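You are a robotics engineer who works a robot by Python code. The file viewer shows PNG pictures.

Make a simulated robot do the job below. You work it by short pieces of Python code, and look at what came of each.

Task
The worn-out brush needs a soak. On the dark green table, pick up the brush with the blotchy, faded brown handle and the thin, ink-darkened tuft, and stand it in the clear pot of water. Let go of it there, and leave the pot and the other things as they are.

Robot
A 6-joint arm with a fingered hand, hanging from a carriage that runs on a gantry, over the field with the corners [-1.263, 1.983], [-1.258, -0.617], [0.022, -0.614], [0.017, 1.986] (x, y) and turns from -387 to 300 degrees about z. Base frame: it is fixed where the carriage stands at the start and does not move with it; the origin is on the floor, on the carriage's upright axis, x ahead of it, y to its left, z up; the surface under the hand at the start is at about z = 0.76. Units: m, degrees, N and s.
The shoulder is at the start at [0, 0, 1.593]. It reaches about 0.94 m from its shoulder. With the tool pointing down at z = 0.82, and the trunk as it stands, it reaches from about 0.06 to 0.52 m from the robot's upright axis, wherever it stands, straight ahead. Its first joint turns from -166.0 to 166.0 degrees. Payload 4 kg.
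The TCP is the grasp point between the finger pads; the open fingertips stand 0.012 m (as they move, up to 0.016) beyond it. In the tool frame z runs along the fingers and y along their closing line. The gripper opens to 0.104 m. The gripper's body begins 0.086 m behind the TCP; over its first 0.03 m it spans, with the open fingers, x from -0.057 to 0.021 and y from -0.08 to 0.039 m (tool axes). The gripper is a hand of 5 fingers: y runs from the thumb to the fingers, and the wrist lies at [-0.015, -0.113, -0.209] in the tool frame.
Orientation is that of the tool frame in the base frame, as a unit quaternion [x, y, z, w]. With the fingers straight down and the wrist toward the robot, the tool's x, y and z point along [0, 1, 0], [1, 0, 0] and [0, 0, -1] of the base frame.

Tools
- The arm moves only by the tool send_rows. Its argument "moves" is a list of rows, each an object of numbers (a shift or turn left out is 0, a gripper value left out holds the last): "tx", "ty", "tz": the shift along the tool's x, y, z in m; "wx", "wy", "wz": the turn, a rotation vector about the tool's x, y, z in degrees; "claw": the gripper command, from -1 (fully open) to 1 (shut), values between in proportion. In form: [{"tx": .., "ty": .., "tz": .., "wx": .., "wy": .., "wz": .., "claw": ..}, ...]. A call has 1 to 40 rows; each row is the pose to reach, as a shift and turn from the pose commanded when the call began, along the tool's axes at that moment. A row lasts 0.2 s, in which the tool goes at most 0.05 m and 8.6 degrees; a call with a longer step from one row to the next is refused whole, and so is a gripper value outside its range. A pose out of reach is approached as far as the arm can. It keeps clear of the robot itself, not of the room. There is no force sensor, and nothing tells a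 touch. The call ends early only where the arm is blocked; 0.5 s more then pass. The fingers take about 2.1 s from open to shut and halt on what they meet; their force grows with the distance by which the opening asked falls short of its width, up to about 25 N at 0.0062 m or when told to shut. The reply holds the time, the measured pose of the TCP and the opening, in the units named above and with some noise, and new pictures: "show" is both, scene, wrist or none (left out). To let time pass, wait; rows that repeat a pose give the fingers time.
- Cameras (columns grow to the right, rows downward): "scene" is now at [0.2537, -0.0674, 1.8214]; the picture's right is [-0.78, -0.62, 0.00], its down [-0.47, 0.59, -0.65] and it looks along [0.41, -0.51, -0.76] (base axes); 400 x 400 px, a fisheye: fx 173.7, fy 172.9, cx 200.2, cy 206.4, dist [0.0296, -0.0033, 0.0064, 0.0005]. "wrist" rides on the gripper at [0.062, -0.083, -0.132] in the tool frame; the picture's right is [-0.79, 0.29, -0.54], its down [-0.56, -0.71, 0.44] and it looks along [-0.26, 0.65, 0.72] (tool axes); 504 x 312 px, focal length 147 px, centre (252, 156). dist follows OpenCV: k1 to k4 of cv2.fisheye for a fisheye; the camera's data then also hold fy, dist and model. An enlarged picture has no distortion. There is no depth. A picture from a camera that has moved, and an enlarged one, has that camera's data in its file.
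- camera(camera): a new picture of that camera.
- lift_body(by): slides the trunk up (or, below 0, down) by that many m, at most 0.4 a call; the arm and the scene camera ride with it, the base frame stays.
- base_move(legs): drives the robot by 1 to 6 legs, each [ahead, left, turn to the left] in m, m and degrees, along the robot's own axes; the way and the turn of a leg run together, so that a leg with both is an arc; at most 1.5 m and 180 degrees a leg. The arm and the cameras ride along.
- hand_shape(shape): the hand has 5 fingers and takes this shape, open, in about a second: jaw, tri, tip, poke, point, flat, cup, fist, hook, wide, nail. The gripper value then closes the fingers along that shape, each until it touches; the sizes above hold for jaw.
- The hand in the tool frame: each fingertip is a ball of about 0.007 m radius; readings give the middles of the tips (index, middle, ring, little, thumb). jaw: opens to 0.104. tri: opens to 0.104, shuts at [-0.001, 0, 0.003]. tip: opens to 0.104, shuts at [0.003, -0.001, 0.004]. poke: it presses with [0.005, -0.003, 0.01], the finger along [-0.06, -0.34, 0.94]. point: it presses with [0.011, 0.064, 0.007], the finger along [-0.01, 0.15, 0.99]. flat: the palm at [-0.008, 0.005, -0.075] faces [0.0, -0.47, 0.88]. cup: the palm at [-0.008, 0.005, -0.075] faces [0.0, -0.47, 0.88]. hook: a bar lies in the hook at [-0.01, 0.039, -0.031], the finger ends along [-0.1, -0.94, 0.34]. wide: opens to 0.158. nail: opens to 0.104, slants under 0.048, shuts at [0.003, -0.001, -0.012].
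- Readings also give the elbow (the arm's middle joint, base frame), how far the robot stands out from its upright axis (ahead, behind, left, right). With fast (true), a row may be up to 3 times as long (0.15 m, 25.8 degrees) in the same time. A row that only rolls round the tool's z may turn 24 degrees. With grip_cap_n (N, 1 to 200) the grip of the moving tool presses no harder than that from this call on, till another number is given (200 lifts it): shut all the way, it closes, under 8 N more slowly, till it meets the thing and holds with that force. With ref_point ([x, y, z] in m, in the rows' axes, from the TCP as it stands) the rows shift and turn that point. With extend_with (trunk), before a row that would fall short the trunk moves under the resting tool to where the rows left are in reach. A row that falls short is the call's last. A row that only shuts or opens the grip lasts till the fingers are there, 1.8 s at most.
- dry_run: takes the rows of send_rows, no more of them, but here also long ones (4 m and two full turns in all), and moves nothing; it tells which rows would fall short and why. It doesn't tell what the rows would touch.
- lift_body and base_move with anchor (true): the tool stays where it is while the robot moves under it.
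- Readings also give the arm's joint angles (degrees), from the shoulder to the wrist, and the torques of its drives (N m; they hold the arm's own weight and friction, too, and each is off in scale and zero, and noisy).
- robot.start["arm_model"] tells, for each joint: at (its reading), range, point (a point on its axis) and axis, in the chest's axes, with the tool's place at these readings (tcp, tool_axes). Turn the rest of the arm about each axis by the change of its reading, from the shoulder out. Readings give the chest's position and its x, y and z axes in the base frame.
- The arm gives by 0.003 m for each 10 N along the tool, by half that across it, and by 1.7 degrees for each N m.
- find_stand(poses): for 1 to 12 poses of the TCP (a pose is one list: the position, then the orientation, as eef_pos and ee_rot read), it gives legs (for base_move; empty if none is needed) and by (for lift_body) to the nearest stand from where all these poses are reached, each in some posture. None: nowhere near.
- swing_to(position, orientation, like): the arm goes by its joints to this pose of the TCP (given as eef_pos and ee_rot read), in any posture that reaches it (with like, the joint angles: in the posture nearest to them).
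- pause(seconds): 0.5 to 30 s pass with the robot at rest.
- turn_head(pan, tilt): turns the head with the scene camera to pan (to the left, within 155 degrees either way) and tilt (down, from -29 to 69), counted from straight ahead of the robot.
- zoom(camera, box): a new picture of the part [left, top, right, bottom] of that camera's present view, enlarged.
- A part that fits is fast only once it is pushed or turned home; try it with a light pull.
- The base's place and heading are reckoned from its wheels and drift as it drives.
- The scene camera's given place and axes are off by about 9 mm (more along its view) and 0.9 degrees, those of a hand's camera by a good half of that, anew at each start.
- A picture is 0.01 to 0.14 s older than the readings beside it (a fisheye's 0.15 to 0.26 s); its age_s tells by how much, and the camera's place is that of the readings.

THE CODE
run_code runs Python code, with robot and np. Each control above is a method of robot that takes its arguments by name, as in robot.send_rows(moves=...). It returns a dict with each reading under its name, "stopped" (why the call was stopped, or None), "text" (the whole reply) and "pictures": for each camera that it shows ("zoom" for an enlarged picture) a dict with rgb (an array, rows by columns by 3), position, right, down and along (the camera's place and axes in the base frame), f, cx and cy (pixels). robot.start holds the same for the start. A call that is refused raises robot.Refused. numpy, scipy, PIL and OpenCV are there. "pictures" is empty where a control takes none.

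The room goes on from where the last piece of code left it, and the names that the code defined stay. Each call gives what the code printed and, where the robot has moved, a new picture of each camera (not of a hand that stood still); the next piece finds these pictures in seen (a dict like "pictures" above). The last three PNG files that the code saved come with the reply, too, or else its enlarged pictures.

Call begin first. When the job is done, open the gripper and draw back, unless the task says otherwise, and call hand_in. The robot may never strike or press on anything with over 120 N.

Request:
begin()

```text
The code runs in /workdir/runs/start0.
clock: 0.0
eef_pos: [0.06, -0.5315, 1.0491]
ee_rot: [0.707, 0.707, 0.001, 0.0]
gripper_width: 0.1035
shape: jaw
fingertips: [[0.0105, 0.0584, 0.0032], [-0.0103, 0.0593, 0.0036], [-0.0311, 0.0597, 0.0004], [-0.0559, 0.0551, -0.0177], [0.0, -0.0596, 0.0023]]
joint angles: [103.6, 48.8, 0.0, 23.4, -79.5, -53.5, -29.9]
joint torques: [1.69, 24.36, 1.0, 4.5, -0.54, 0.6, -0.04]
elbow: [-0.0698, -0.3015, 1.3746]
trunk travel left (down, up): [-0.543, 0.055]
robot x, y, heading: [0.0003, -0.0012, -0.1]
stands out: [0.313, 0.177, 0.094, 0.6]
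chest position: [-0.0005, 0.0014, 1.5933]
chest axes: [[1.0, 0.0, 0.0], [0.0, 1.0, 0.0], [0.0, 0.0, 1.0]]
head pan, tilt: [-51.4, 49.2]
at 0 s; pictures: scene, wrist
```

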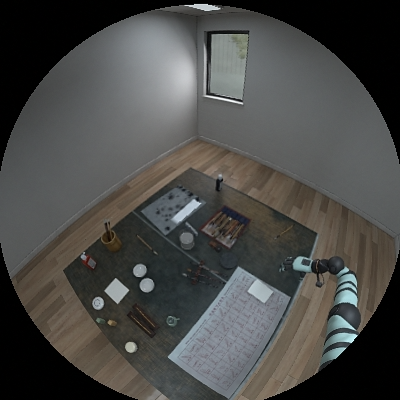

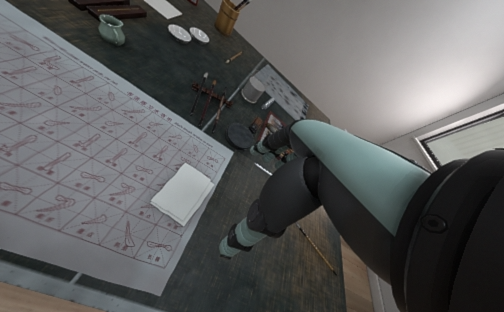

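```python
import json
print({k:v for k,v in robot.start.items() if k not in ('pictures','text')})
for k,p in robot.start['pictures'].items():
    print(k,{a:b for a,b in p.items() if a!='rgb'})
r=robot.zoom(camera='scene',box=[130,160,270,300])
print({a:b for a,b in r['pictures']['zoom'].items() if a!='rgb'}, r['pictures']['zoom']['rgb'].shape)
r=robot.zoom(camera='scene',box=[60,210,200,350])
r=robot.zoom(camera='scene',box=[200,170,340,310])
```

```text
{'stopped': None, 'clock': 0.0, 'eef_pos': [0.06, -0.5315, 1.0491], 'ee_rot': [0.707, 0.707, 0.001, 0.0], 'gripper_width': 0.1035, 'shape': 'jaw', 'fingertips': [[0.0105, 0.0584, 0.0032], [-0.0103, 0.0593, 0.0036], [-0.0311, 0.0597, 0.0004], [-0.0559, 0.0551, -0.0177], [0.0, -0.0596, 0.0023]], 'joint angles': [103.6, 48.8, 0.0, 23.4, -79.5, -53.5, -29.9], 'joint torques': [1.69, 24.36, 1.0, 4.5, -0.54, 0.6, -0.04], 'elbow': [-0.0698, -0.3015, 1.3746], 'trunk travel left (down, up)': [-0.543, 0.055], 'robot x, y, heading': [0.0003, -0.0012, -0.1], 'stands out': [0.313, 0.177, 0.094, 0.6], 'chest position': [-0.0005, 0.0014, 1.5933], 'chest axes': [[1.0, 0.0, 0.0], [0.0, 1.0, 0.0], [0.0, 0.0, 1.0]], 'head pan, tilt': [-51.4, 49.2], 'arm_model': {'at': [103.59, 48.83, 0.0, 23.43, -79.48, -53.49, -29.85], 'range': [[-164.0, 164.0], [-66.0, 124.0], [0.0, 0.0], [2.0, 147.0], [-84.0, 84.0], [-115.0, 115.0], [-172.0, 172.0]], 'point': [[0.0, 0.0, 0.1028], [0.0, 0.0, 0.0], [-0.0199, -0.0825, -0.0742], [-0.0723, -0.299, -0.2192], [-0.1246, -0.5156, -0.3299], [-0.0532, -0.5469, -0.3342], [-0.011, -0.5469, -0.3901]], 'axis': [[0.0, 0.0, -1.0], [-0.972, 0.235, 0.0], [0.0, 0.0, 0.0], [-0.972, 0.235, 0.0], [0.0716, 0.2961, -0.9525], [-0.3975, -0.8673, -0.2995], [0.6018, 0.0, -0.7987]], 'slides': [False, False, False, False, False, False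, False], 'tcp': [0.0603, -0.5319, -0.5434], 'tool_axes': [[0.0, 1.0, 0.0], [1.0, 0.0, -0.0001], [-0.0001, 0.0, -1.0]]}}
scene {'position': array([ 0.2537, -0.0674,  1.8214]), 'right': array([-0.7819, -0.6234,  0.    ]), 'down': array([-0.4718,  0.5918, -0.6536]), 'along': array([ 0.4074, -0.511 , -0.7569]), 'f': 173.7, 'cx': 200.2, 'cy': 206.4, 'fy': 172.9, 'dist': array([ 0.0296, -0.0033,  0.0064,  0.0005]), 'model': 'fisheye', 'age_s': 0.188}
wrist {'position': array([-0.0205, -0.4699,  1.1822]), 'right': array([ 0.2894, -0.7887,  0.5423]), 'down': array([-0.7059, -0.5585, -0.4355]), 'along': array([ 0.6464, -0.2568, -0.7185]), 'f': 147.1, 'cx': 252.0, 'cy': 156.0, 'age_s': 0.087}
{'position': array([ 0.2537, -0.0674,  1.8214]), 'right': array([-0.7819, -0.6234,  0.    ]), 'down': array([-0.4718,  0.5918, -0.6536]), 'along': array([ 0.4074, -0.511 , -0.7569]), 'f': 426.1, 'cx': 200.5, 'cy': 127.1, 'age_s': 0.188} (400, 400, 3)
at 0 s; pictures: 002_zoom.png, 003_zoom.png, 004_zoom.png
```

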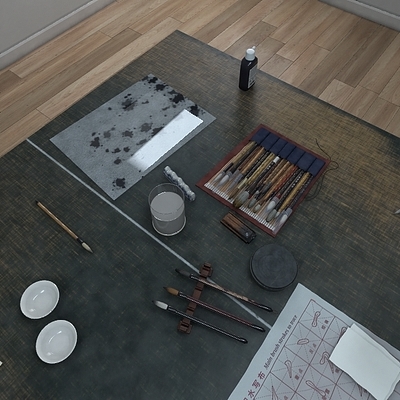

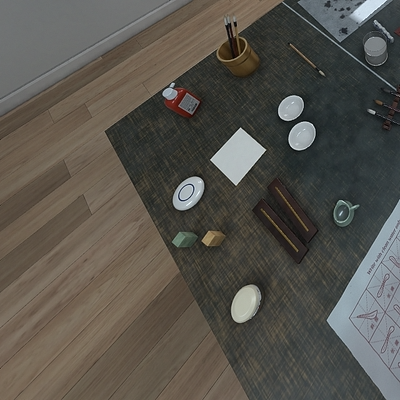

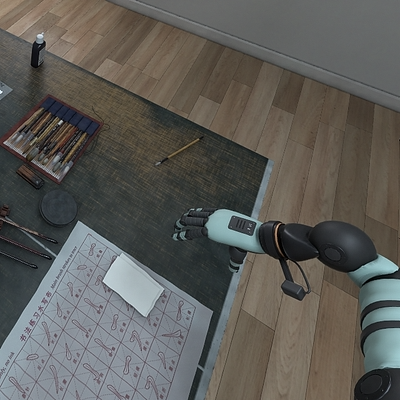

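```python
from PIL import Image
def up(rgb,name,s=2):
    im=Image.fromarray(np.asarray(rgb).astype('uint8')); im=im.resize((int(im.width*s),int(im.height*s)),Image.LANCZOS); im.save(name)
Z={}
for n,b in dict(rest=[177,245,232,300],left=[128,220,176,268],right=[262,208,310,256]).items():
    r=robot.zoom(camera='scene',box=b); Z[n]=r['pictures']['zoom']; up(Z[n]['rgb'],n+'.png')
```

```text
at 0 s; pictures: rest.png, left.png, right.png
```

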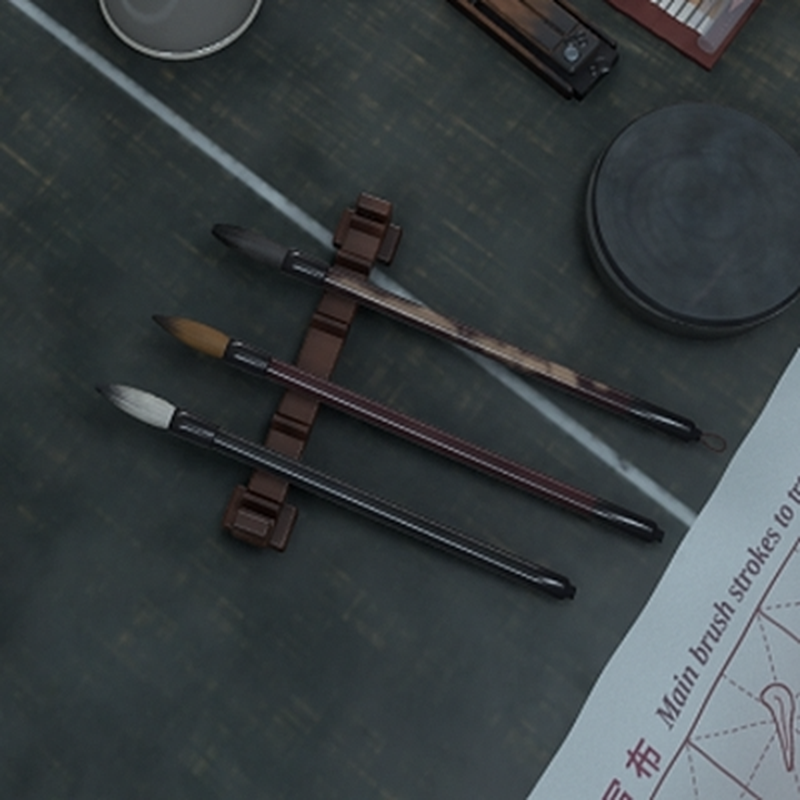

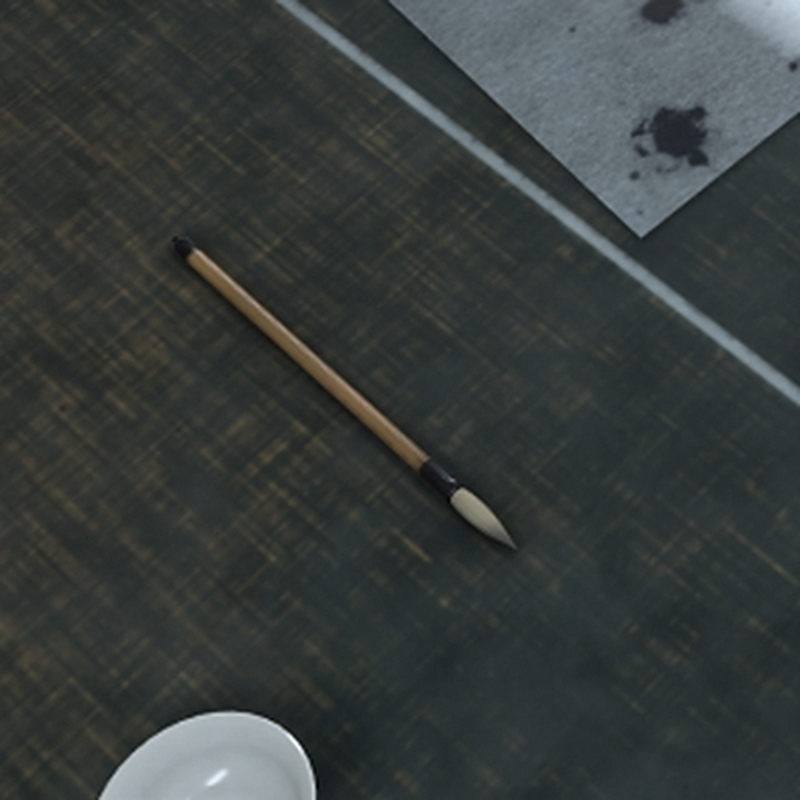

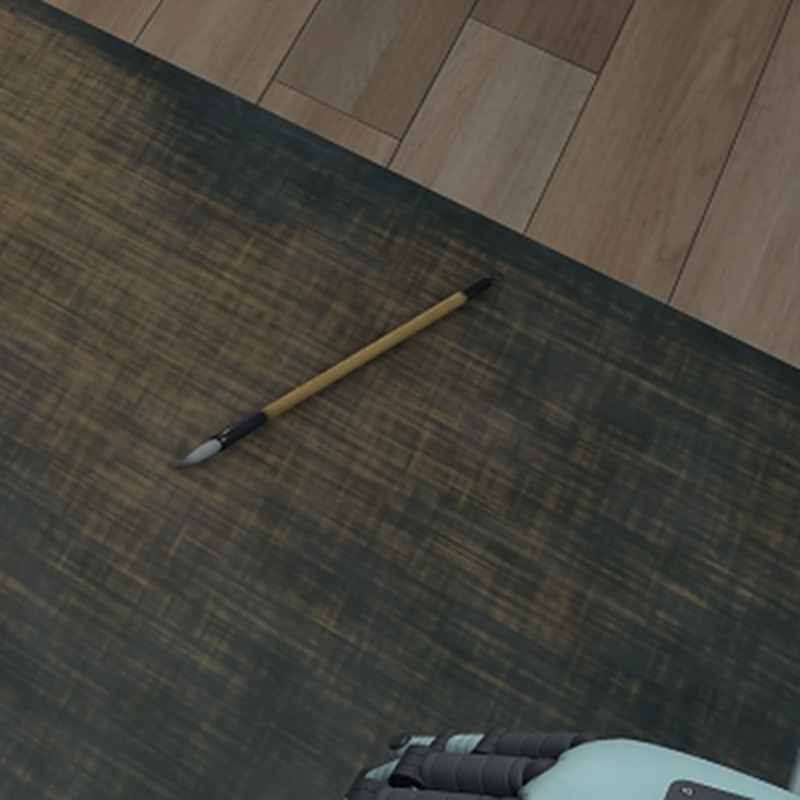

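```python
for n,b in dict(pot=[165,218,210,263],roll=[195,198,255,258],holder=[88,214,133,259]).items():
    r=robot.zoom(camera='scene',box=b); Z[n]=r['pictures']['zoom']; up(Z[n]['rgb'],n+'.png')
def ray(p,u,v):
    d=p['along']+p['right']*(u-p['cx'])/p['f']+p['down']*(v-p['cy'])/p.get('fy',p['f'])
    return np.array(p['position']),d/np.linalg.norm(d)
def onz(p,u,v,z):
    o,d=ray(p,u,v); return o+d*(z-o[2])/d[2]
def proj(p,X):
    d=np.array(X)-p['position']; z=d@p['along']
    return np.array([p['cx']+p['f']*(d@p['right'])/z,p['cy']+p['f']*(d@p['down'])/z])
for n,(u,v,z) in dict(tip=(213,230,.79),ferr=(290,262,.785),rest=(345,281,.785),end=(697,432,.765),tip2=(153,318,.79),end2=(660,535,.765),restA=(375,200,.77),restB=(255,540,.77),stone=(700,210,.785)).items():
    print(n,onz(Z['rest'],u/2,v/2,z))
```

```text
tip [ 0.56663321 -0.35918629  0.79      ]
ferr [ 0.52786611 -0.37202113  0.785     ]
rest [ 0.50076532 -0.38153285  0.785     ]
end [ 0.32880937 -0.43543516  0.765     ]
tip2 [ 0.56081544 -0.30815056  0.79      ]
end2 [ 0.31747545 -0.38561783  0.765     ]
restA [ 0.51831462 -0.42827847  0.77      ]
restB [ 0.46187644 -0.26598624  0.77      ]
stone [ 0.38391068 -0.52064176  0.785     ]
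at 0 s; pictures: pot.png, roll.png, holder.png
```

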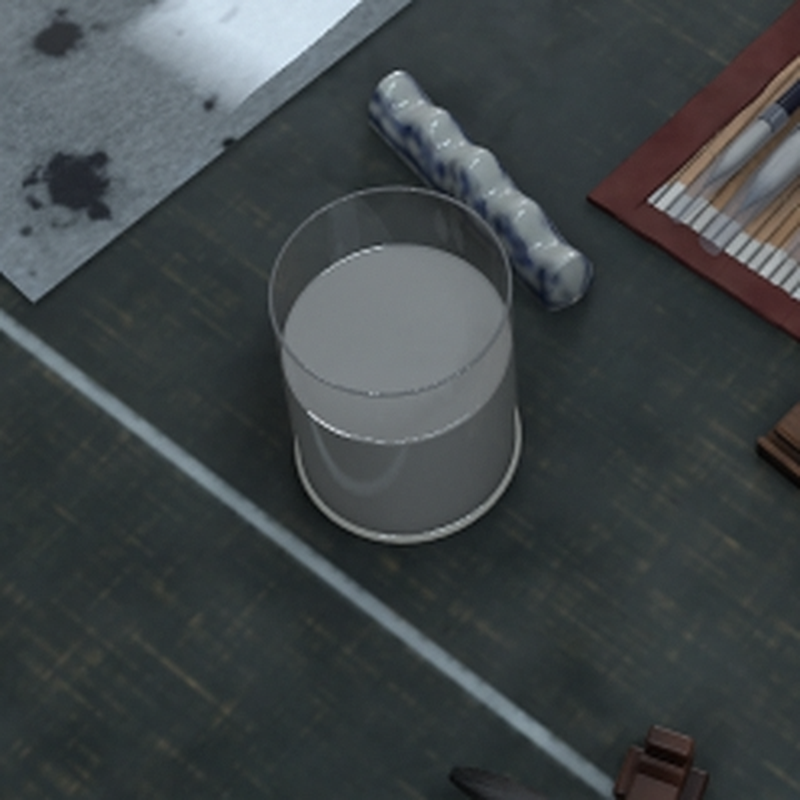

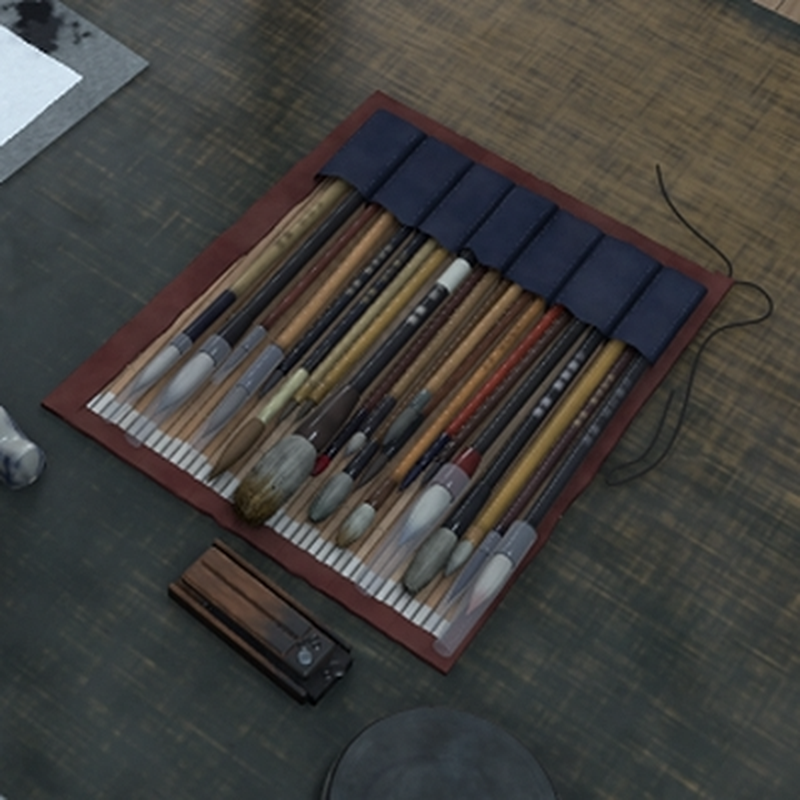

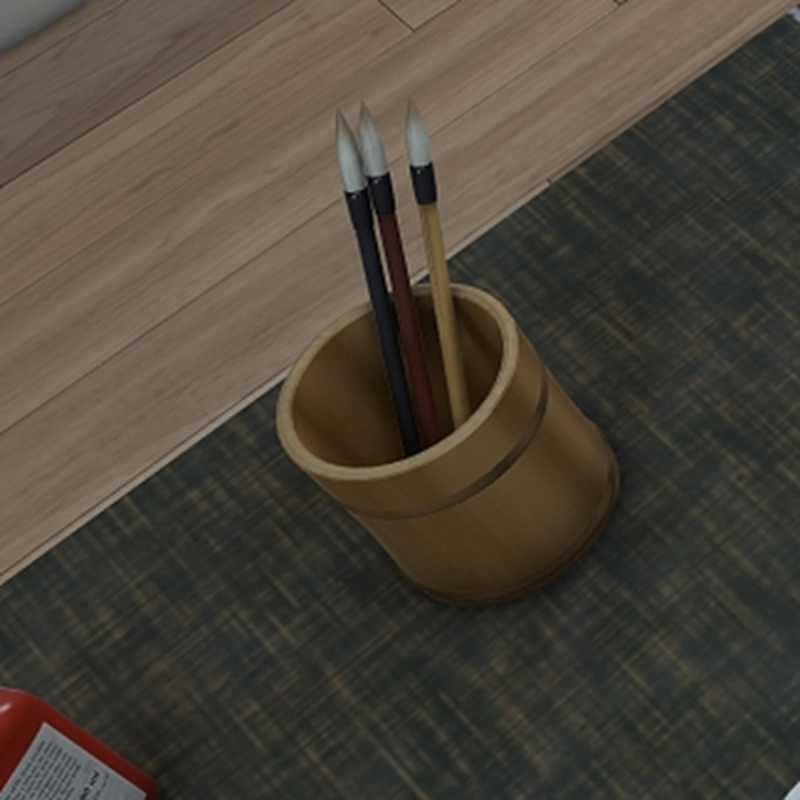

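```python
from scipy.spatial.transform import Rotation as Rot
from scipy.optimize import least_squares
np.set_printoptions(precision=4,suppress=True)
p=Z['pot']
# fit cylinder: base circle pts and rim pts
base=[(296,450),(320,505),(408,545),(480,522),(522,440)]
rim=[(268,300),(395,186),(513,280),(385,395),(300,225),(310,370),(480,355)]
def res(x):
    out=[]
    for u,v in base:
        P=onz(p,u/2,v/2,0.762); out.append(np.hypot(*(P[:2]-x[:2]))-x[2])
    for u,v in rim:
        P=onz(p,u/2,v/2,x[4]); out.append(np.hypot(*(P[:2]-x[:2]))-x[3])
    return out
s=least_squares(res,[.68,-.49,.045,.045,.87]); print(s.x,s.fun)
AM=robot.start['arm_model']
def fk(q,allp=False):
    T=np.eye(4); pts=[]
    for i in range(7):
        a=np.array(AM['axis'][i]); pt=np.array(AM['point'][i])
        pts.append(T[:3,:3]@pt+T[:3,3])
        if np.linalg.norm(a)<.5: continue
        a=a/np.linalg.norm(a)
        R=Rot.from_rotvec(a*np.radians(q[i]-AM['at'][i])).as_matrix()
        Ti=np.eye(4); Ti[:3,:3]=R; Ti[:3,3]=pt-R@pt
        T=T@Ti
    P=T[:3,:3]@np.array(AM['tcp'])+T[:3,3]; R=T[:3,:3]@np.array(AM['tool_axes']).T
    return (P,R,pts) if allp else (P,R)
idx=[0,1,3,4,5,6]
lo=np.array([AM['range'][i][0] for i in idx]);hi=np.array([AM['range'][i][1] for i in idx])
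def ik(P,R,chest,head=0,q0=None,n=12):
    Rh=Rot.from_euler('z',head,degrees=True).as_matrix()
    Pl=Rh.T@(np.array(P)-chest); Rl=Rh.T@R
    def f(x):
        q=np.zeros(7); q[idx]=x; p,r=fk(q)
        return np.r_[p-Pl,0.2*Rot.from_matrix(r@Rl.T).as_rotvec()]
    sols=[]; rng=np.random.default_rng(0)
    for k in range(1 if q0 is not None else n):
        x0=np.clip(np.array(q0)[idx],lo+.01,hi-.01) if q0 is not None else rng.uniform(lo,hi)
        s=least_squares(f,x0,bounds=(lo,hi),x_scale=30,max_nfev=60)
        if np.linalg.norm(s.fun)<1e-3:
            q=np.zeros(7); q[idx]=s.x
            if not any(np.abs(q-o).max()<2 for o in sols): sols.append(q)
    return sols
def axes(x,z):
    x=np.array(x,float);z=np.array(z,float);z/=np.linalg.norm(z);x=x-z*(x@z);x/=np.linalg.norm(x)
    return np.c_[x,np.cross(z,x),z]
b=np.array([.952,.305,0])
import time
t=time.time()
for name,xx in (('A',b),('B',-b)):
  for ch in ([0,0,1.4],[0,-.3,1.4],[0,-.6,1.4]):
    print(name,ch,[q.round(0) for q in ik([.41,-.41,.78],axes(xx,[0,0,-1]),np.array(ch),n=6)])
print(time.time()-t)
```

```text
[ 0.679  -0.4618  0.0456  0.0454  0.881 ] [ 0.0003 -0.0011 -0.0001  0.0008  0.0001  0.0009 -0.0005  0.0001  0.0002
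  0.0001 -0.0002 -0.0006]
A [0, 0, 1.4] [array([ 35.,  20.,   0.,  63.,  33., -48.,   6.])]
A [0, -0.3, 1.4] [array([-11.,   9.,   0.,  79.,  81., -53.,   3.])]
A [0, -0.6, 1.4] []
B [0, 0, 1.4] []
B [0, -0.3, 1.4] [array([ 33.,  50.,   0.,   2., -72., -67., -77.])]
B [0, -0.6, 1.4] [array([ -1.,  31.,   0.,  42., -84., -55., -28.])]
3.6083717346191406
at 0 s; pictures: none, as the robot has not moved
```

```python
t=time.time()
for name,sx in (('A',-1),('B',1)):
  for ch in ([0,0,1.35],[0,-.3,1.35],[0,-.55,1.35]):
    for psi in (-90,-60,-30,0,30):
      for pitch in (0,25):
        h=np.array([np.cos(np.radians(psi)),np.sin(np.radians(psi)),0])
        z=h*np.cos(np.radians(pitch))+np.array([0,0,-np.sin(np.radians(pitch))])
        s=ik([.679,-.462,.95],axes([0,0,sx],z),np.array(ch),n=3)
        if s: print(name,ch,psi,pitch,[q.round(0) for q in s])
print(time.time()-t)
```

```text
A [0, 0, 1.35] -90 25 [array([ 23.,  59.,   0.,  12.,  25.,  -3., -66.])]
A [0, 0, 1.35] -60 0 [array([ 37.,  47.,   0.,  22., -15.,  21., -96.])]
A [0, 0, 1.35] -60 25 [array([ 39.,  44.,   0.,  43., -18., -17., -75.])]
A [0, -0.3, 1.35] -90 25 [array([ -9.,  41.,   0.,  48.,  59., -19., -74.])]
A [0, -0.3, 1.35] -60 0 [array([  1.,  19.,   0.,  70.,  22.,   1., -90.])]
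A [0, -0.3, 1.35] -60 25 [array([  4.,  21.,   0.,  82.,  18., -33., -79.])]
A [0, -0.3, 1.35] -30 0 [array([ 24.,  18.,   0.,  71., -31.,   0., -90.])]
A [0, -0.3, 1.35] -30 25 [array([ 26.,  23.,   0.,  80., -39., -30., -66.])]
A [0, -0.3, 1.35] 0 25 [array([ 37.,  47.,   0.,  36., -74., -18., -82.])]
A [0, -0.55, 1.35] -60 0 [array([-31.,  34.,   0.,  45.,  55.,   6., -81.])]
A [0, -0.55, 1.35] -60 25 [array([-28.,  31.,   0.,  68.,  51., -25., -81.])]
A [0, -0.55, 1.35] -30 0 [array([-13.,  14.,   0.,  78.,   6.,  -1., -90.])]
A [0, -0.55, 1.35] -30 25 [array([-10.,  17.,   0.,  88.,   0., -35., -74.])]
A [0, -0.55, 1.35] 0 0 [array([ 10.,  21.,   0.,  67., -47.,   1., -91.])]
A [0, -0.55, 1.35] 0 25 [array([ 10.,  26.,   0.,  76., -54., -27., -64.])]
B [0, 0, 1.35] 0 25 [array([ 35.,  41.,   0.,  43.,   4., -14.,  75.])]
B [0, -0.3, 1.35] -30 25 [array([-11.,  56.,   0.,  10.,  73., -14.,  99.])]
B [0, -0.3, 1.35] 0 0 [array([ 0., 21.,  0., 62., 37.,  6., 95.])]
B [0, -0.3, 1.35] 0 25 [array([ -1.,  22.,   0.,  76.,  43., -26.,  68.])]
B [0, -0.3, 1.35] 30 0 [array([ 24.,  19.,   0.,  65., -17.,   6.,  88.])]
B [0, -0.3, 1.35] 30 25 [array([ 22.,  19.,   0.,  81., -13., -29.,  77.])]
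B [0, -0.55, 1.35] 0 25 [array([-31.,  35.,   0.,  55.,  70., -20.,  75.])]
B [0, -0.55, 1.35] 30 0 [array([-14.,  15.,   0.,  71.,  21.,   4.,  92.])]
B [0, -0.55, 1.35] 30 25 [array([-16.,  17.,   0.,  85.,  28., -30.,  69.])]
15.560851097106934
at 0 s; pictures: none, as the robot has not moved
```

```python
S={'last':robot.start}
def upd(r):
    S['last']=r
    if r.get('stopped'): print('STOPPED',r['stopped'])
    return r
def pose():
    r=S['last']; return np.array(r['eef_pos']),Rot.from_quat(r['ee_rot']).as_matrix()
def mkrows(way,step=0.03,astep=6,claw=None):
    P0,R0=pose(); rows=[]; Pa,Ra=P0,R0
    for P,R in way:
        P=np.array(P,float); R=Ra if R is None else R
        rv=Rot.from_matrix(Ra.T@R).as_rotvec()
        n=max(1,int(np.ceil(max(np.linalg.norm(P-Pa)/step,np.degrees(np.linalg.norm(rv))/astep))))
        for k in range(1,n+1):
            Pk=Pa+(P-Pa)*k/n; Rk=Ra@Rot.from_rotvec(rv*k/n).as_matrix()
            t=R0.T@(Pk-P0); w=np.degrees(Rot.from_matrix(R0.T@Rk).as_rotvec())
            row=dict(tx=float(t[0]),ty=float(t[1]),tz=float(t[2]),wx=float(w[0]),wy=float(w[1]),wz=float(w[2]))
            if claw is not None: row['claw']=claw
            rows.append(row)
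        Pa,Ra=P,R
    return rows
def st(r=None):
    r=r or S['last']
    print({k:r.get(k) for k in ('clock','eef_pos','ee_rot','gripper_width','joint angles','joint torques','chest position','robot x, y, heading','stopped')})
def go(way,step=0.03,astep=6,claw=None,**kw):
    rows=mkrows(way,step,astep,claw)
    r=upd(robot.send_rows(moves=rows,**kw)); st(r); return r
def dry(way,step=0.03,astep=6):
    r=robot.dry_run(moves=mkrows(way,step,astep)); print(r['text']); return r
RA=axes(b,[0,0,-1])
dry([([.36,-.33,1.05],RA)])
```

```text
would fall short: row 1, 2, 3, 4, 5, 6, 7, 8, 9 (row 1: joint 4 at its end (1 is at the shoulder); short by 0.01 m and 2.0 degrees; another posture of the arm reaches the last pose; with extend_with the robot looks for a place from which the rows are in reach)
fingertips at the last pose, as now bent (base frame): [[0.388, -0.382, 1.047], [0.369, -0.39, 1.046], [0.349, -0.396, 1.05], [0.325, -0.4, 1.068], [0.342, -0.274, 1.048]]
at 0 s; pictures: scene, wrist
```

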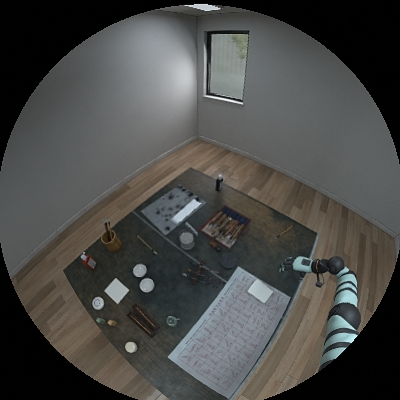

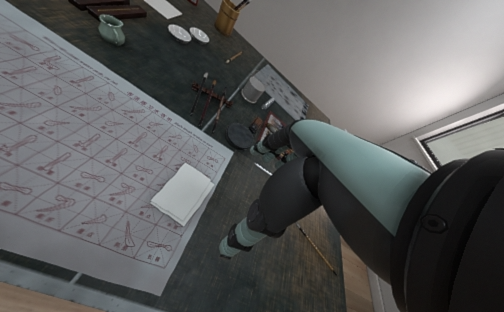

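```python
def chest(): return np.array(S['last']['chest position'])
def headg(): return S['last']['robot x, y, heading'][2]
def fkw(q):
    Rh=Rot.from_euler('z',headg(),degrees=True).as_matrix(); P,R=fk(q); return chest()+Rh@P,Rh@R
q0=np.array(S['last']['joint angles'])
sol=ik([.36,-.33,1.05],RA,chest(),headg(),n=6); print(sol)
q1=sol[0]
way=[fkw(q0+(q1-q0)*k/20) for k in range(1,21)]
print(np.array([w[0] for w in way]))
dry(way,0.04,7)
```

```text
[array([ 25.5906,   9.4691,   0.    ,  94.3503,  64.2077, -60.9677,
       -20.9456])]
[[ 0.0837 -0.5453  1.0378]
 [ 0.1085 -0.5578  1.028 ]
 [ 0.1331 -0.5676  1.0203]
 [ 0.1574 -0.5745  1.0144]
 [ 0.1812 -0.5785  1.0105]
 [ 0.2043 -0.5795  1.0082]
 [ 0.2265 -0.5776  1.0075]
 [ 0.2476 -0.5726  1.0081]
 [ 0.2675 -0.5647  1.01  ]
 [ 0.2859 -0.554   1.0128]
 [ 0.3026 -0.5406  1.0163]
 [ 0.3174 -0.5245  1.0204]
 [ 0.3304 -0.5061  1.0247]
 [ 0.3412 -0.4856  1.0292]
 [ 0.3498 -0.463   1.0336]
 [ 0.3563 -0.4388  1.0378]
 [ 0.3605 -0.4132  1.0416]
 [ 0.3625 -0.3863  1.045 ]
 [ 0.3623 -0.3585  1.0478]
 [ 0.36   -0.33    1.05  ]]
every row is in reach
fingertips at the last pose, as now bent (base frame): [[0.388, -0.382, 1.047], [0.369, -0.39, 1.046], [0.349, -0.396, 1.05], [0.325, -0.4, 1.068], [0.342, -0.274, 1.048]]
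at 0 s; pictures: scene, wrist
```

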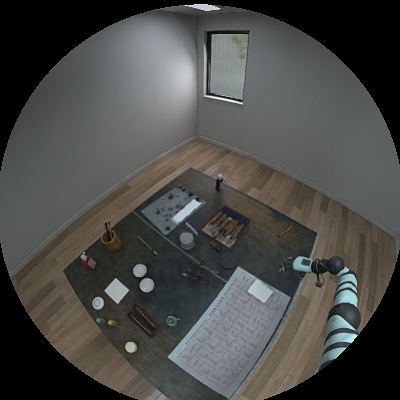

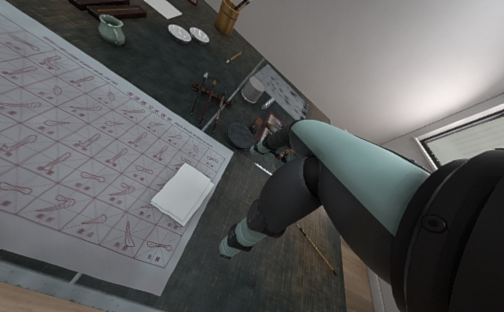

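```python
go(way,0.04,7)
```

```text
{'clock': 4.5, 'eef_pos': [0.3609, -0.3282, 1.0507], 'ee_rot': [0.988, 0.153, -0.001, 0.0], 'gripper_width': 0.1035, 'joint angles': [25.0, 9.6, 0.0, 94.5, 65.9, -60.9, -21.9], 'joint torques': [1.58, 14.8, 0.97, 6.22, -0.41, 0.57, 0.01], 'chest position': [-0.0005, 0.0013, 1.5933], 'robot x, y, heading': [0.0003, -0.0012, -0.1], 'stopped': None}
at 4 s; pictures: scene, wrist
```

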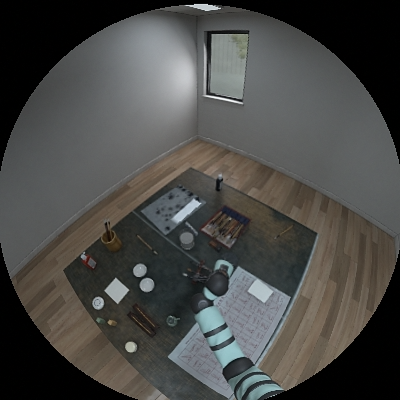

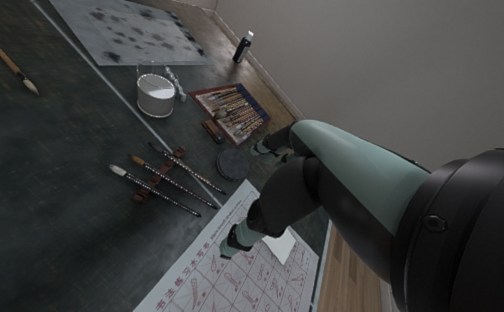

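```python
def Rplace(psi,pitch=0):
    h=np.array([np.cos(np.radians(psi)),np.sin(np.radians(psi)),0])
    z=h*np.cos(np.radians(pitch))+np.array([0,0,-np.sin(np.radians(pitch))])
    return axes([0,0,-1],z)
for ch in ([0,-.1,1.45],[0,-.1,1.4],[0,-.15,1.45],[0,-.15,1.4],[0,-.2,1.45],[0,-.2,1.4]):
    ch=np.array(ch); print(ch)
    for P in ([.40,-.41,.775],[.40,-.41,.95]):
        print('  g',[q.round(0) for q in ik(P,RA,ch,q0=[20,15,0,70,50,-50,0])])
    for psi in (-60,-45):
      for pitch in (0,20):
        print('  p',psi,pitch,[[q.round(0) for q in ik([.679,-.462,z],Rplace(psi,pitch),ch,q0=[20,25,0,60,0,0,-80])] for z in (.94,1.1)])
```

```text
[ 0.   -0.1   1.45]
  g [array([ 24.,  12.,   0.,  65.,  39., -44.,  13.])]
  g [array([ 19.,  18.,   0.,  94.,  84., -61., -36.])]
  p -60 0 [[], [array([ 27.,  27.,   0.,  66.,  -4.,  -3., -90.])]]
  p -60 20 [[array([ 29.,  37.,   0.,  33.,  -7.,   4., -80.])], [array([ 29.,  31.,   0.,  73.,  -8., -29., -76.])]]
  p -45 0 [[], [array([ 37.,  30.,   0.,  61., -29.,  -1., -89.])]]
  p -45 20 [[], [array([ 38.,  34.,   0.,  67., -34., -26., -71.])]]
[ 0.  -0.1  1.4]
  g [array([ 22.,  11.,   0.,  76.,  47., -51.,   4.])]
  g []
  p -60 0 [[array([ 27.,  35.,   0.,  32.,  -5.,  23., -92.])], [array([ 27.,  28.,   0.,  74.,  -4., -12., -89.])]]
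  p -60 20 [[array([ 29.,  32.,   0.,  52.,  -7.,  -9., -78.])], [array([ 29.,  32.,   0.,  79.,  -9., -37., -74.])]]
  p -45 0 [[], [array([ 37.,  30.,   0.,  70., -30.,  -9., -85.])]]
  p -45 20 [[array([ 38.,  36.,   0.,  43., -30.,  -7., -83.])], [array([ 38.,  36.,   0.,  74., -37., -32., -66.])]]
[ 0.   -0.15  1.45]
  g [array([ 16.,   9.,   0.,  69.,  46., -45.,  14.])]
  g []
  p -60 0 [[], [array([ 21.,  24.,   0.,  72.,   2.,  -6., -90.])]]
  p -60 20 [[array([ 23.,  30.,   0.,  45.,  -2.,  -1., -78.])], [array([ 23.,  27.,   0.,  79.,  -2., -32., -77.])]]
  p -45 0 [[], [array([ 32.,  25.,   0.,  70., -24.,  -5., -88.])]]
  p -45 20 [[array([ 33.,  33.,   0.,  39., -25.,  -0., -85.])], [array([ 33.,  29.,   0.,  76., -30., -29., -70.])]]
[ 0.   -0.15  1.4 ]
  g [array([ 14.,   8.,   0.,  80.,  55., -52.,   3.])]
  g []
  p -60 0 [[array([ 21.,  29.,   0.,  43.,   2.,  18., -89.])], [array([ 21.,  24.,   0.,  80.,   2., -14., -90.])]]
  p -60 20 [[array([ 23.,  27.,   0.,  59.,  -2., -12., -78.])], [array([ 23.,  29.,   0.,  85.,  -2., -40., -77.])]]
  p -45 0 [[array([ 32.,  31.,   0.,  39., -26.,  18., -98.])], [array([ 32.,  25.,   0.,  78., -25., -12., -84.])]]
  p -45 20 [[array([ 33.,  29.,   0.,  56., -26., -11., -80.])], [array([ 34.,  31.,   0.,  82., -33., -36., -65.])]]
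[ 0.   -0.2   1.45]
  g [array([  7.,   7.,   0.,  71.,  53., -47.,  16.])]
  g []
  p -60 0 [[array([ 15.,  35.,   0.,  22.,  10.,  33., -84.])], [array([ 15.,  21.,   0.,  76.,   8.,  -7., -91.])]]
  p -60 20 [[array([ 17.,  26.,   0.,  52.,   4.,  -4., -77.])], [array([ 17.,  24.,   0.,  83.,   5., -34., -79.])]]
  p -45 0 [[array([  27.,   36.,    0.,   20.,  -22.,   32., -102.])], [array([ 26.,  21.,   0.,  77., -18.,  -7., -88.])]]
  p -45 20 [[array([ 27.,  27.,   0.,  51., -20.,  -4., -82.])], [array([ 28.,  25.,   0.,  83., -25., -32., -70.])]]
[ 0.  -0.2  1.4]
  g [array([  6.,   7.,   0.,  81.,  64., -52.,   3.])]
  g []
  p -60 0 [[array([ 15.,  25.,   0.,  50.,   9.,  15., -88.])], [array([ 15.,  22.,   0.,  84.,   9., -15., -92.])]]
  p -60 20 [[array([ 17.,  24.,   0.,  65.,   4., -14., -78.])], [array([ 17.,  26.,   0.,  89.,   6., -41., -80.])]]
  p -45 0 [[array([ 26.,  25.,   0.,  50., -19.,  14., -95.])], [array([ 26.,  21.,   0.,  84., -19., -15., -85.])]]
  p -45 20 [[array([ 27.,  24.,   0.,  64., -21., -14., -78.])], [array([ 28.,  27.,   0.,  88., -28., -39., -66.])]]
at 4 s; pictures: none, as the robot has not moved
```

```python
r=upd(robot.base_move(legs=[[0,-0.1,0]])); st(r)
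W={}
def wz(name,box,s=2,cam='wrist'):
    r=robot.zoom(camera=cam,box=box); p=r['pictures']['zoom']; W[name]=p; p['pose']=pose(); up(p['rgb'],name+'.png',s); print(name,p['rgb'].shape,p['f'],p['cx'],p['cy']); return p
wz('w1',[100,70,260,230])
r=upd(robot.lift_body(by=-0.14)); st(r)
```

```text
{'clock': 5.8, 'eef_pos': [0.3624, -0.4258, 1.051], 'ee_rot': [0.988, 0.155, -0.002, -0.002], 'gripper_width': 0.1035, 'joint angles': [25.0, 9.7, 0.0, 94.3, 65.9, -61.0, -22.1], 'joint torques': [1.52, 14.08, 1.22, 6.3, -0.26, 0.76, -0.01], 'chest position': [-0.0001, -0.0997, 1.5928], 'robot x, y, heading': [0.0017, -0.0976, 0.3], 'stopped': None}
w1 (312, 504, 3) 286.8 392.4 167.7
{'clock': 8.1, 'eef_pos': [0.3621, -0.4266, 0.9116], 'ee_rot': [0.988, 0.155, -0.002, -0.002], 'gripper_width': 0.1035, 'joint angles': [25.1, 9.6, 0.0, 94.1, 65.1, -60.8, -21.3], 'joint torques': [2.04, 13.95, 1.14, 5.9, -0.38, 0.75, 0.0], 'chest position': [0.0006, -0.0997, 1.4555], 'robot x, y, heading': [0.0017, -0.098, 0.3], 'stopped': None}
at 8 s; pictures: scene, wrist, w1.png
```

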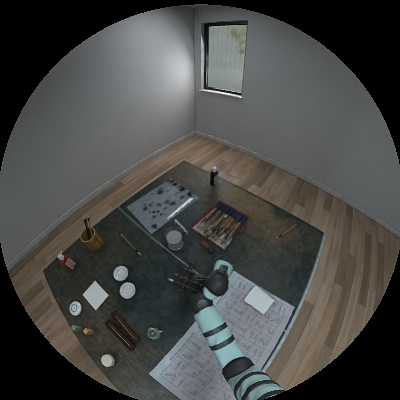

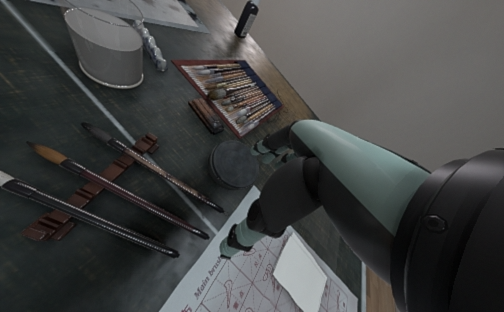

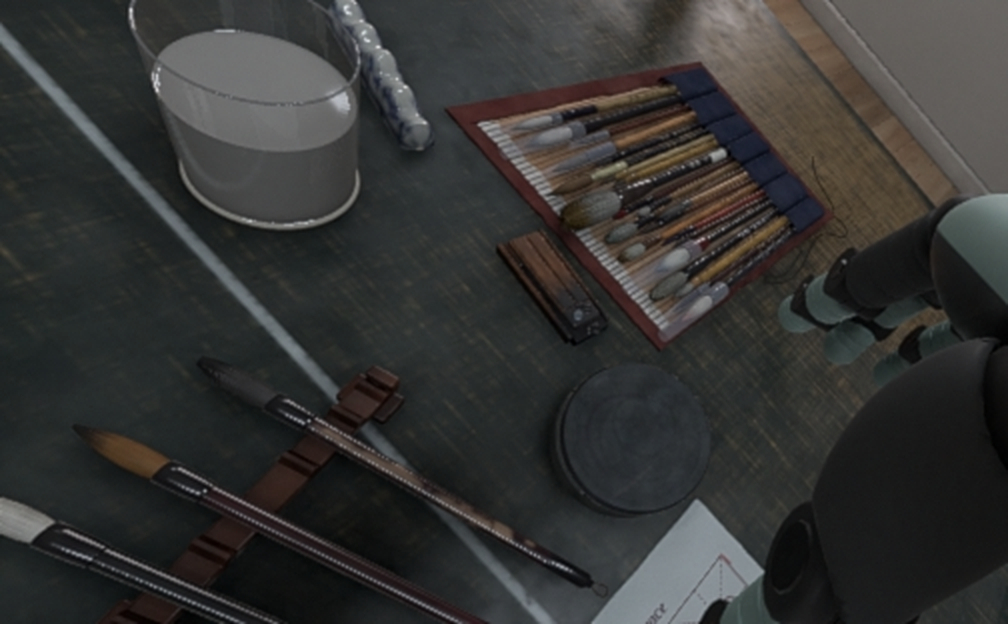

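```python
wz('w2',[70,110,250,230])
r=upd(robot.hand_shape(shape='tri')); print(r['gripper_width'],r['fingertips'])
for c in (0,0.3,0.5,0.8):
    r=upd(robot.send_rows(moves=[{'claw':c}])); print(c,r['gripper_width'],r['fingertips'])
wz('w3',[190,120,330,260])
```

```text
w2 (312, 504, 3) 382.4 491.2 119.6
0.1036 [[0.0105, 0.0584, 0.0032], [-0.0103, 0.0593, 0.0036], [-0.0256, -0.0076, -0.0511], [-0.0416, -0.0103, -0.057], [0.0, -0.0596, 0.0023]]
0 0.0472 [[0.0083, 0.0307, 0.0041], [-0.0101, 0.0302, 0.0025], [-0.0259, -0.0079, -0.0558], [-0.0423, -0.0091, -0.0621], [0.0009, -0.0291, 0.0028]]
0.3 0.0327 [[0.008, 0.0231, 0.0043], [-0.0099, 0.0244, 0.0028], [-0.0259, -0.0079, -0.0558], [-0.0418, -0.0103, -0.0612], [-0.0001, -0.0217, 0.0016]]
0.5 0.0235 [[0.0067, 0.0201, 0.0046], [-0.0093, 0.02, 0.0041], [-0.0259, -0.0079, -0.0558], [-0.0418, -0.0103, -0.0612], [0.0004, -0.0194, 0.003]]
0.8 0.0114 [[0.0052, 0.0088, 0.0037], [-0.0099, 0.0101, 0.0015], [-0.026, -0.0074, -0.057], [-0.0418, -0.0099, -0.0641], [0.0012, -0.0059, 0.0007]]
w3 (312, 504, 3) 327.7 234.2 80.2
at 14 s; pictures: scene, wrist, w2.png, w3.png
```

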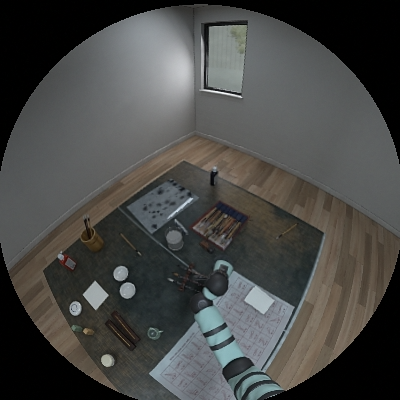

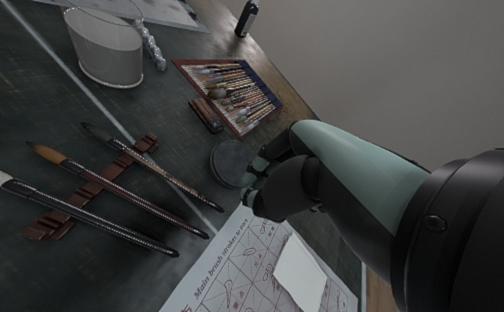

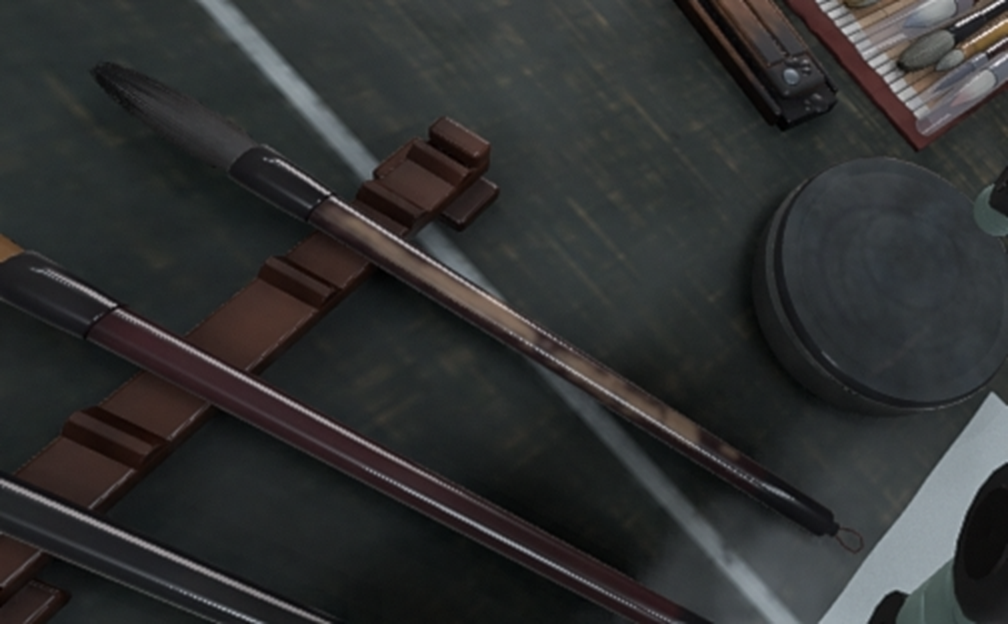

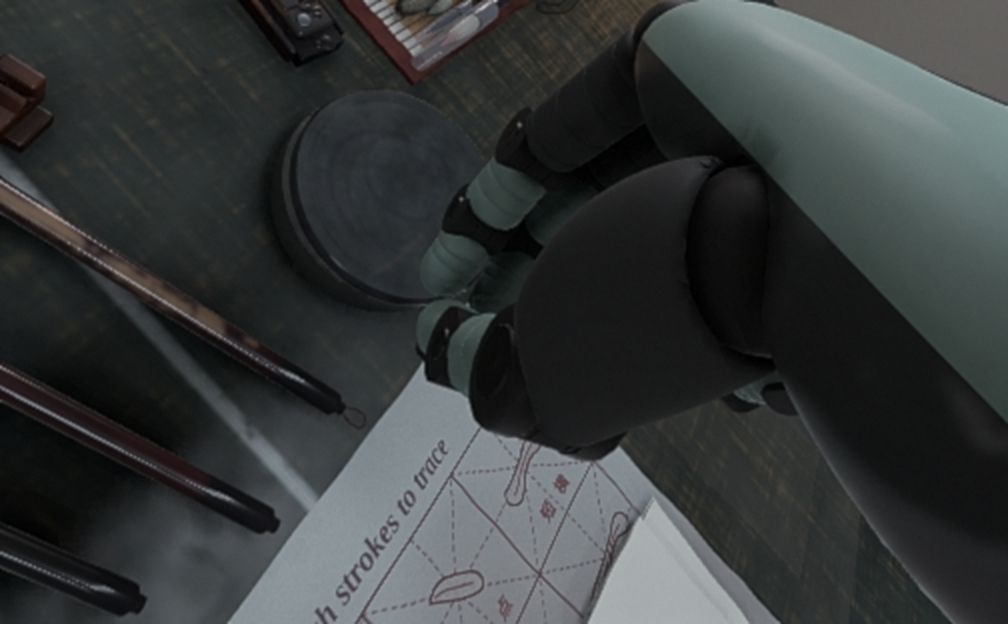

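```python
def tri(obs):
    A=np.zeros((3,3));B=np.zeros(3)
    for n,u,v in obs:
        o,d=ray(W[n],u/2,v/2); M=np.eye(3)-np.outer(d,d); A+=M;B+=M@o
    X=np.linalg.solve(A,B)
    return X,[ (proj(W[n],X)*2-[u,v]).round(1) for n,u,v in obs]
F={'tip':[('w1',198,361),('w2',93,70)],'f1':[('w1',272,404),('w2',245,163)],'f2':[('w1',307,425),('w2',320,207)],'end':[('w1',590,582),('w2',832,526)],'loop':[('w1',600,590),('w2',850,539)],'paper':[('w1',697,500),('w2',994,393)],'roll':[('w1',660,350),('w2',918,149)]}
for k,o in F.items(): print(k,*tri(o))
def wzp(name,pts,m=12):
    # zoom around world points
    p=robot.camera(camera='wrist')['pictures']['wrist']
    uv=np.array([proj(p,X) for X in pts]); a=uv.min(0)-m; c=uv.max(0)+m
    box=[int(max(0,a[0])),int(max(0,a[1])),int(min(504,c[0])),int(min(312,c[1]))]
    return wz(name,box)
pts=[tri(F[k])[0] for k in ('tip','loop','paper','roll')]
R1=Rot.from_euler('z',25,degrees=True).as_matrix()@RA
way=[([.44,-.40,.89],R1)]
dry(way)
```

```text
tip [ 0.5797 -0.3714  0.7833] [array([-1.5,  0.5]), array([ 3.4, -0.4])]
f1 [ 0.5406 -0.3824  0.7823] [array([-0.9,  0.3]), array([ 1.9, -0.2])]
f2 [ 0.5209 -0.3882  0.7814] [array([ 0.6, -0.1]), array([-1.1,  0.1])]
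end [ 0.3387 -0.4471  0.7547] [array([0.1, 0.5]), array([-0.3, -1. ])]
loop [ 0.3305 -0.4477  0.7573] [array([0. , 0.2]), array([-0.2, -0.4])]
paper [ 0.3217 -0.545   0.7566] [array([0.1, 0.2]), array([-0.3, -0.4])]
roll [ 0.4351 -0.6148  0.7553] [array([-0.1, -0.1]), array([0.1, 0.2])]
every row is in reach
fingertips at the last pose, as now bent (base frame): [[0.451, -0.402, 0.886], [0.44, -0.414, 0.886], [0.416, -0.412, 0.946], [0.403, -0.421, 0.952], [0.437, -0.395, 0.888]]
at 14 s; pictures: scene, wrist
```

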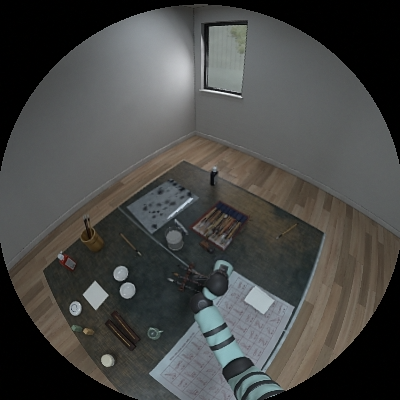

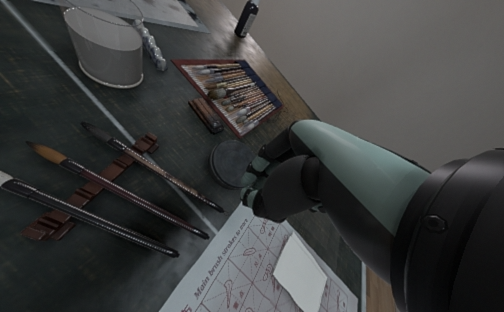

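```python
go([([.33,-.34,.87],Rot.from_euler('z',10,degrees=True).as_matrix()@RA)],claw=0.3)
wzp('w4',pts,8)
go([([.36,-.53,.88],Rot.from_euler('z',10,degrees=True).as_matrix()@RA)])
wzp('w5',pts,8)
```

```text
{'clock': 15.4, 'eef_pos': [0.3313, -0.3397, 0.8688], 'ee_rot': [0.971, 0.239, -0.001, 0.002], 'gripper_width': 0.0364, 'joint angles': [16.9, -5.3, 0.0, 102.8, 54.0, -57.7, -10.1], 'joint torques': [2.07, 8.87, 1.02, 6.48, -0.18, 0.61, 0.02], 'chest position': [0.0005, -0.0997, 1.4554], 'robot x, y, heading': [0.0017, -0.0981, 0.3], 'stopped': None}
w4 (312, 504, 3) 395.6 339.4 234.0
{'clock': 17.2, 'eef_pos': [0.3608, -0.5296, 0.8781], 'ee_rot': [0.97, 0.242, 0.001, -0.004], 'gripper_width': 0.0363, 'joint angles': [46.2, 13.6, 0.0, 81.4, 17.7, -58.1, -2.1], 'joint torques': [1.45, 16.61, 1.13, 7.13, 0.18, 0.76, 0.01], 'chest position': [0.0006, -0.0996, 1.4554], 'robot x, y, heading': [0.0017, -0.098, 0.3], 'stopped': None}
w5 (312, 504, 3) 265.2 454.5 104.6
at 17 s; pictures: scene, wrist, w4.png, w5.png
```

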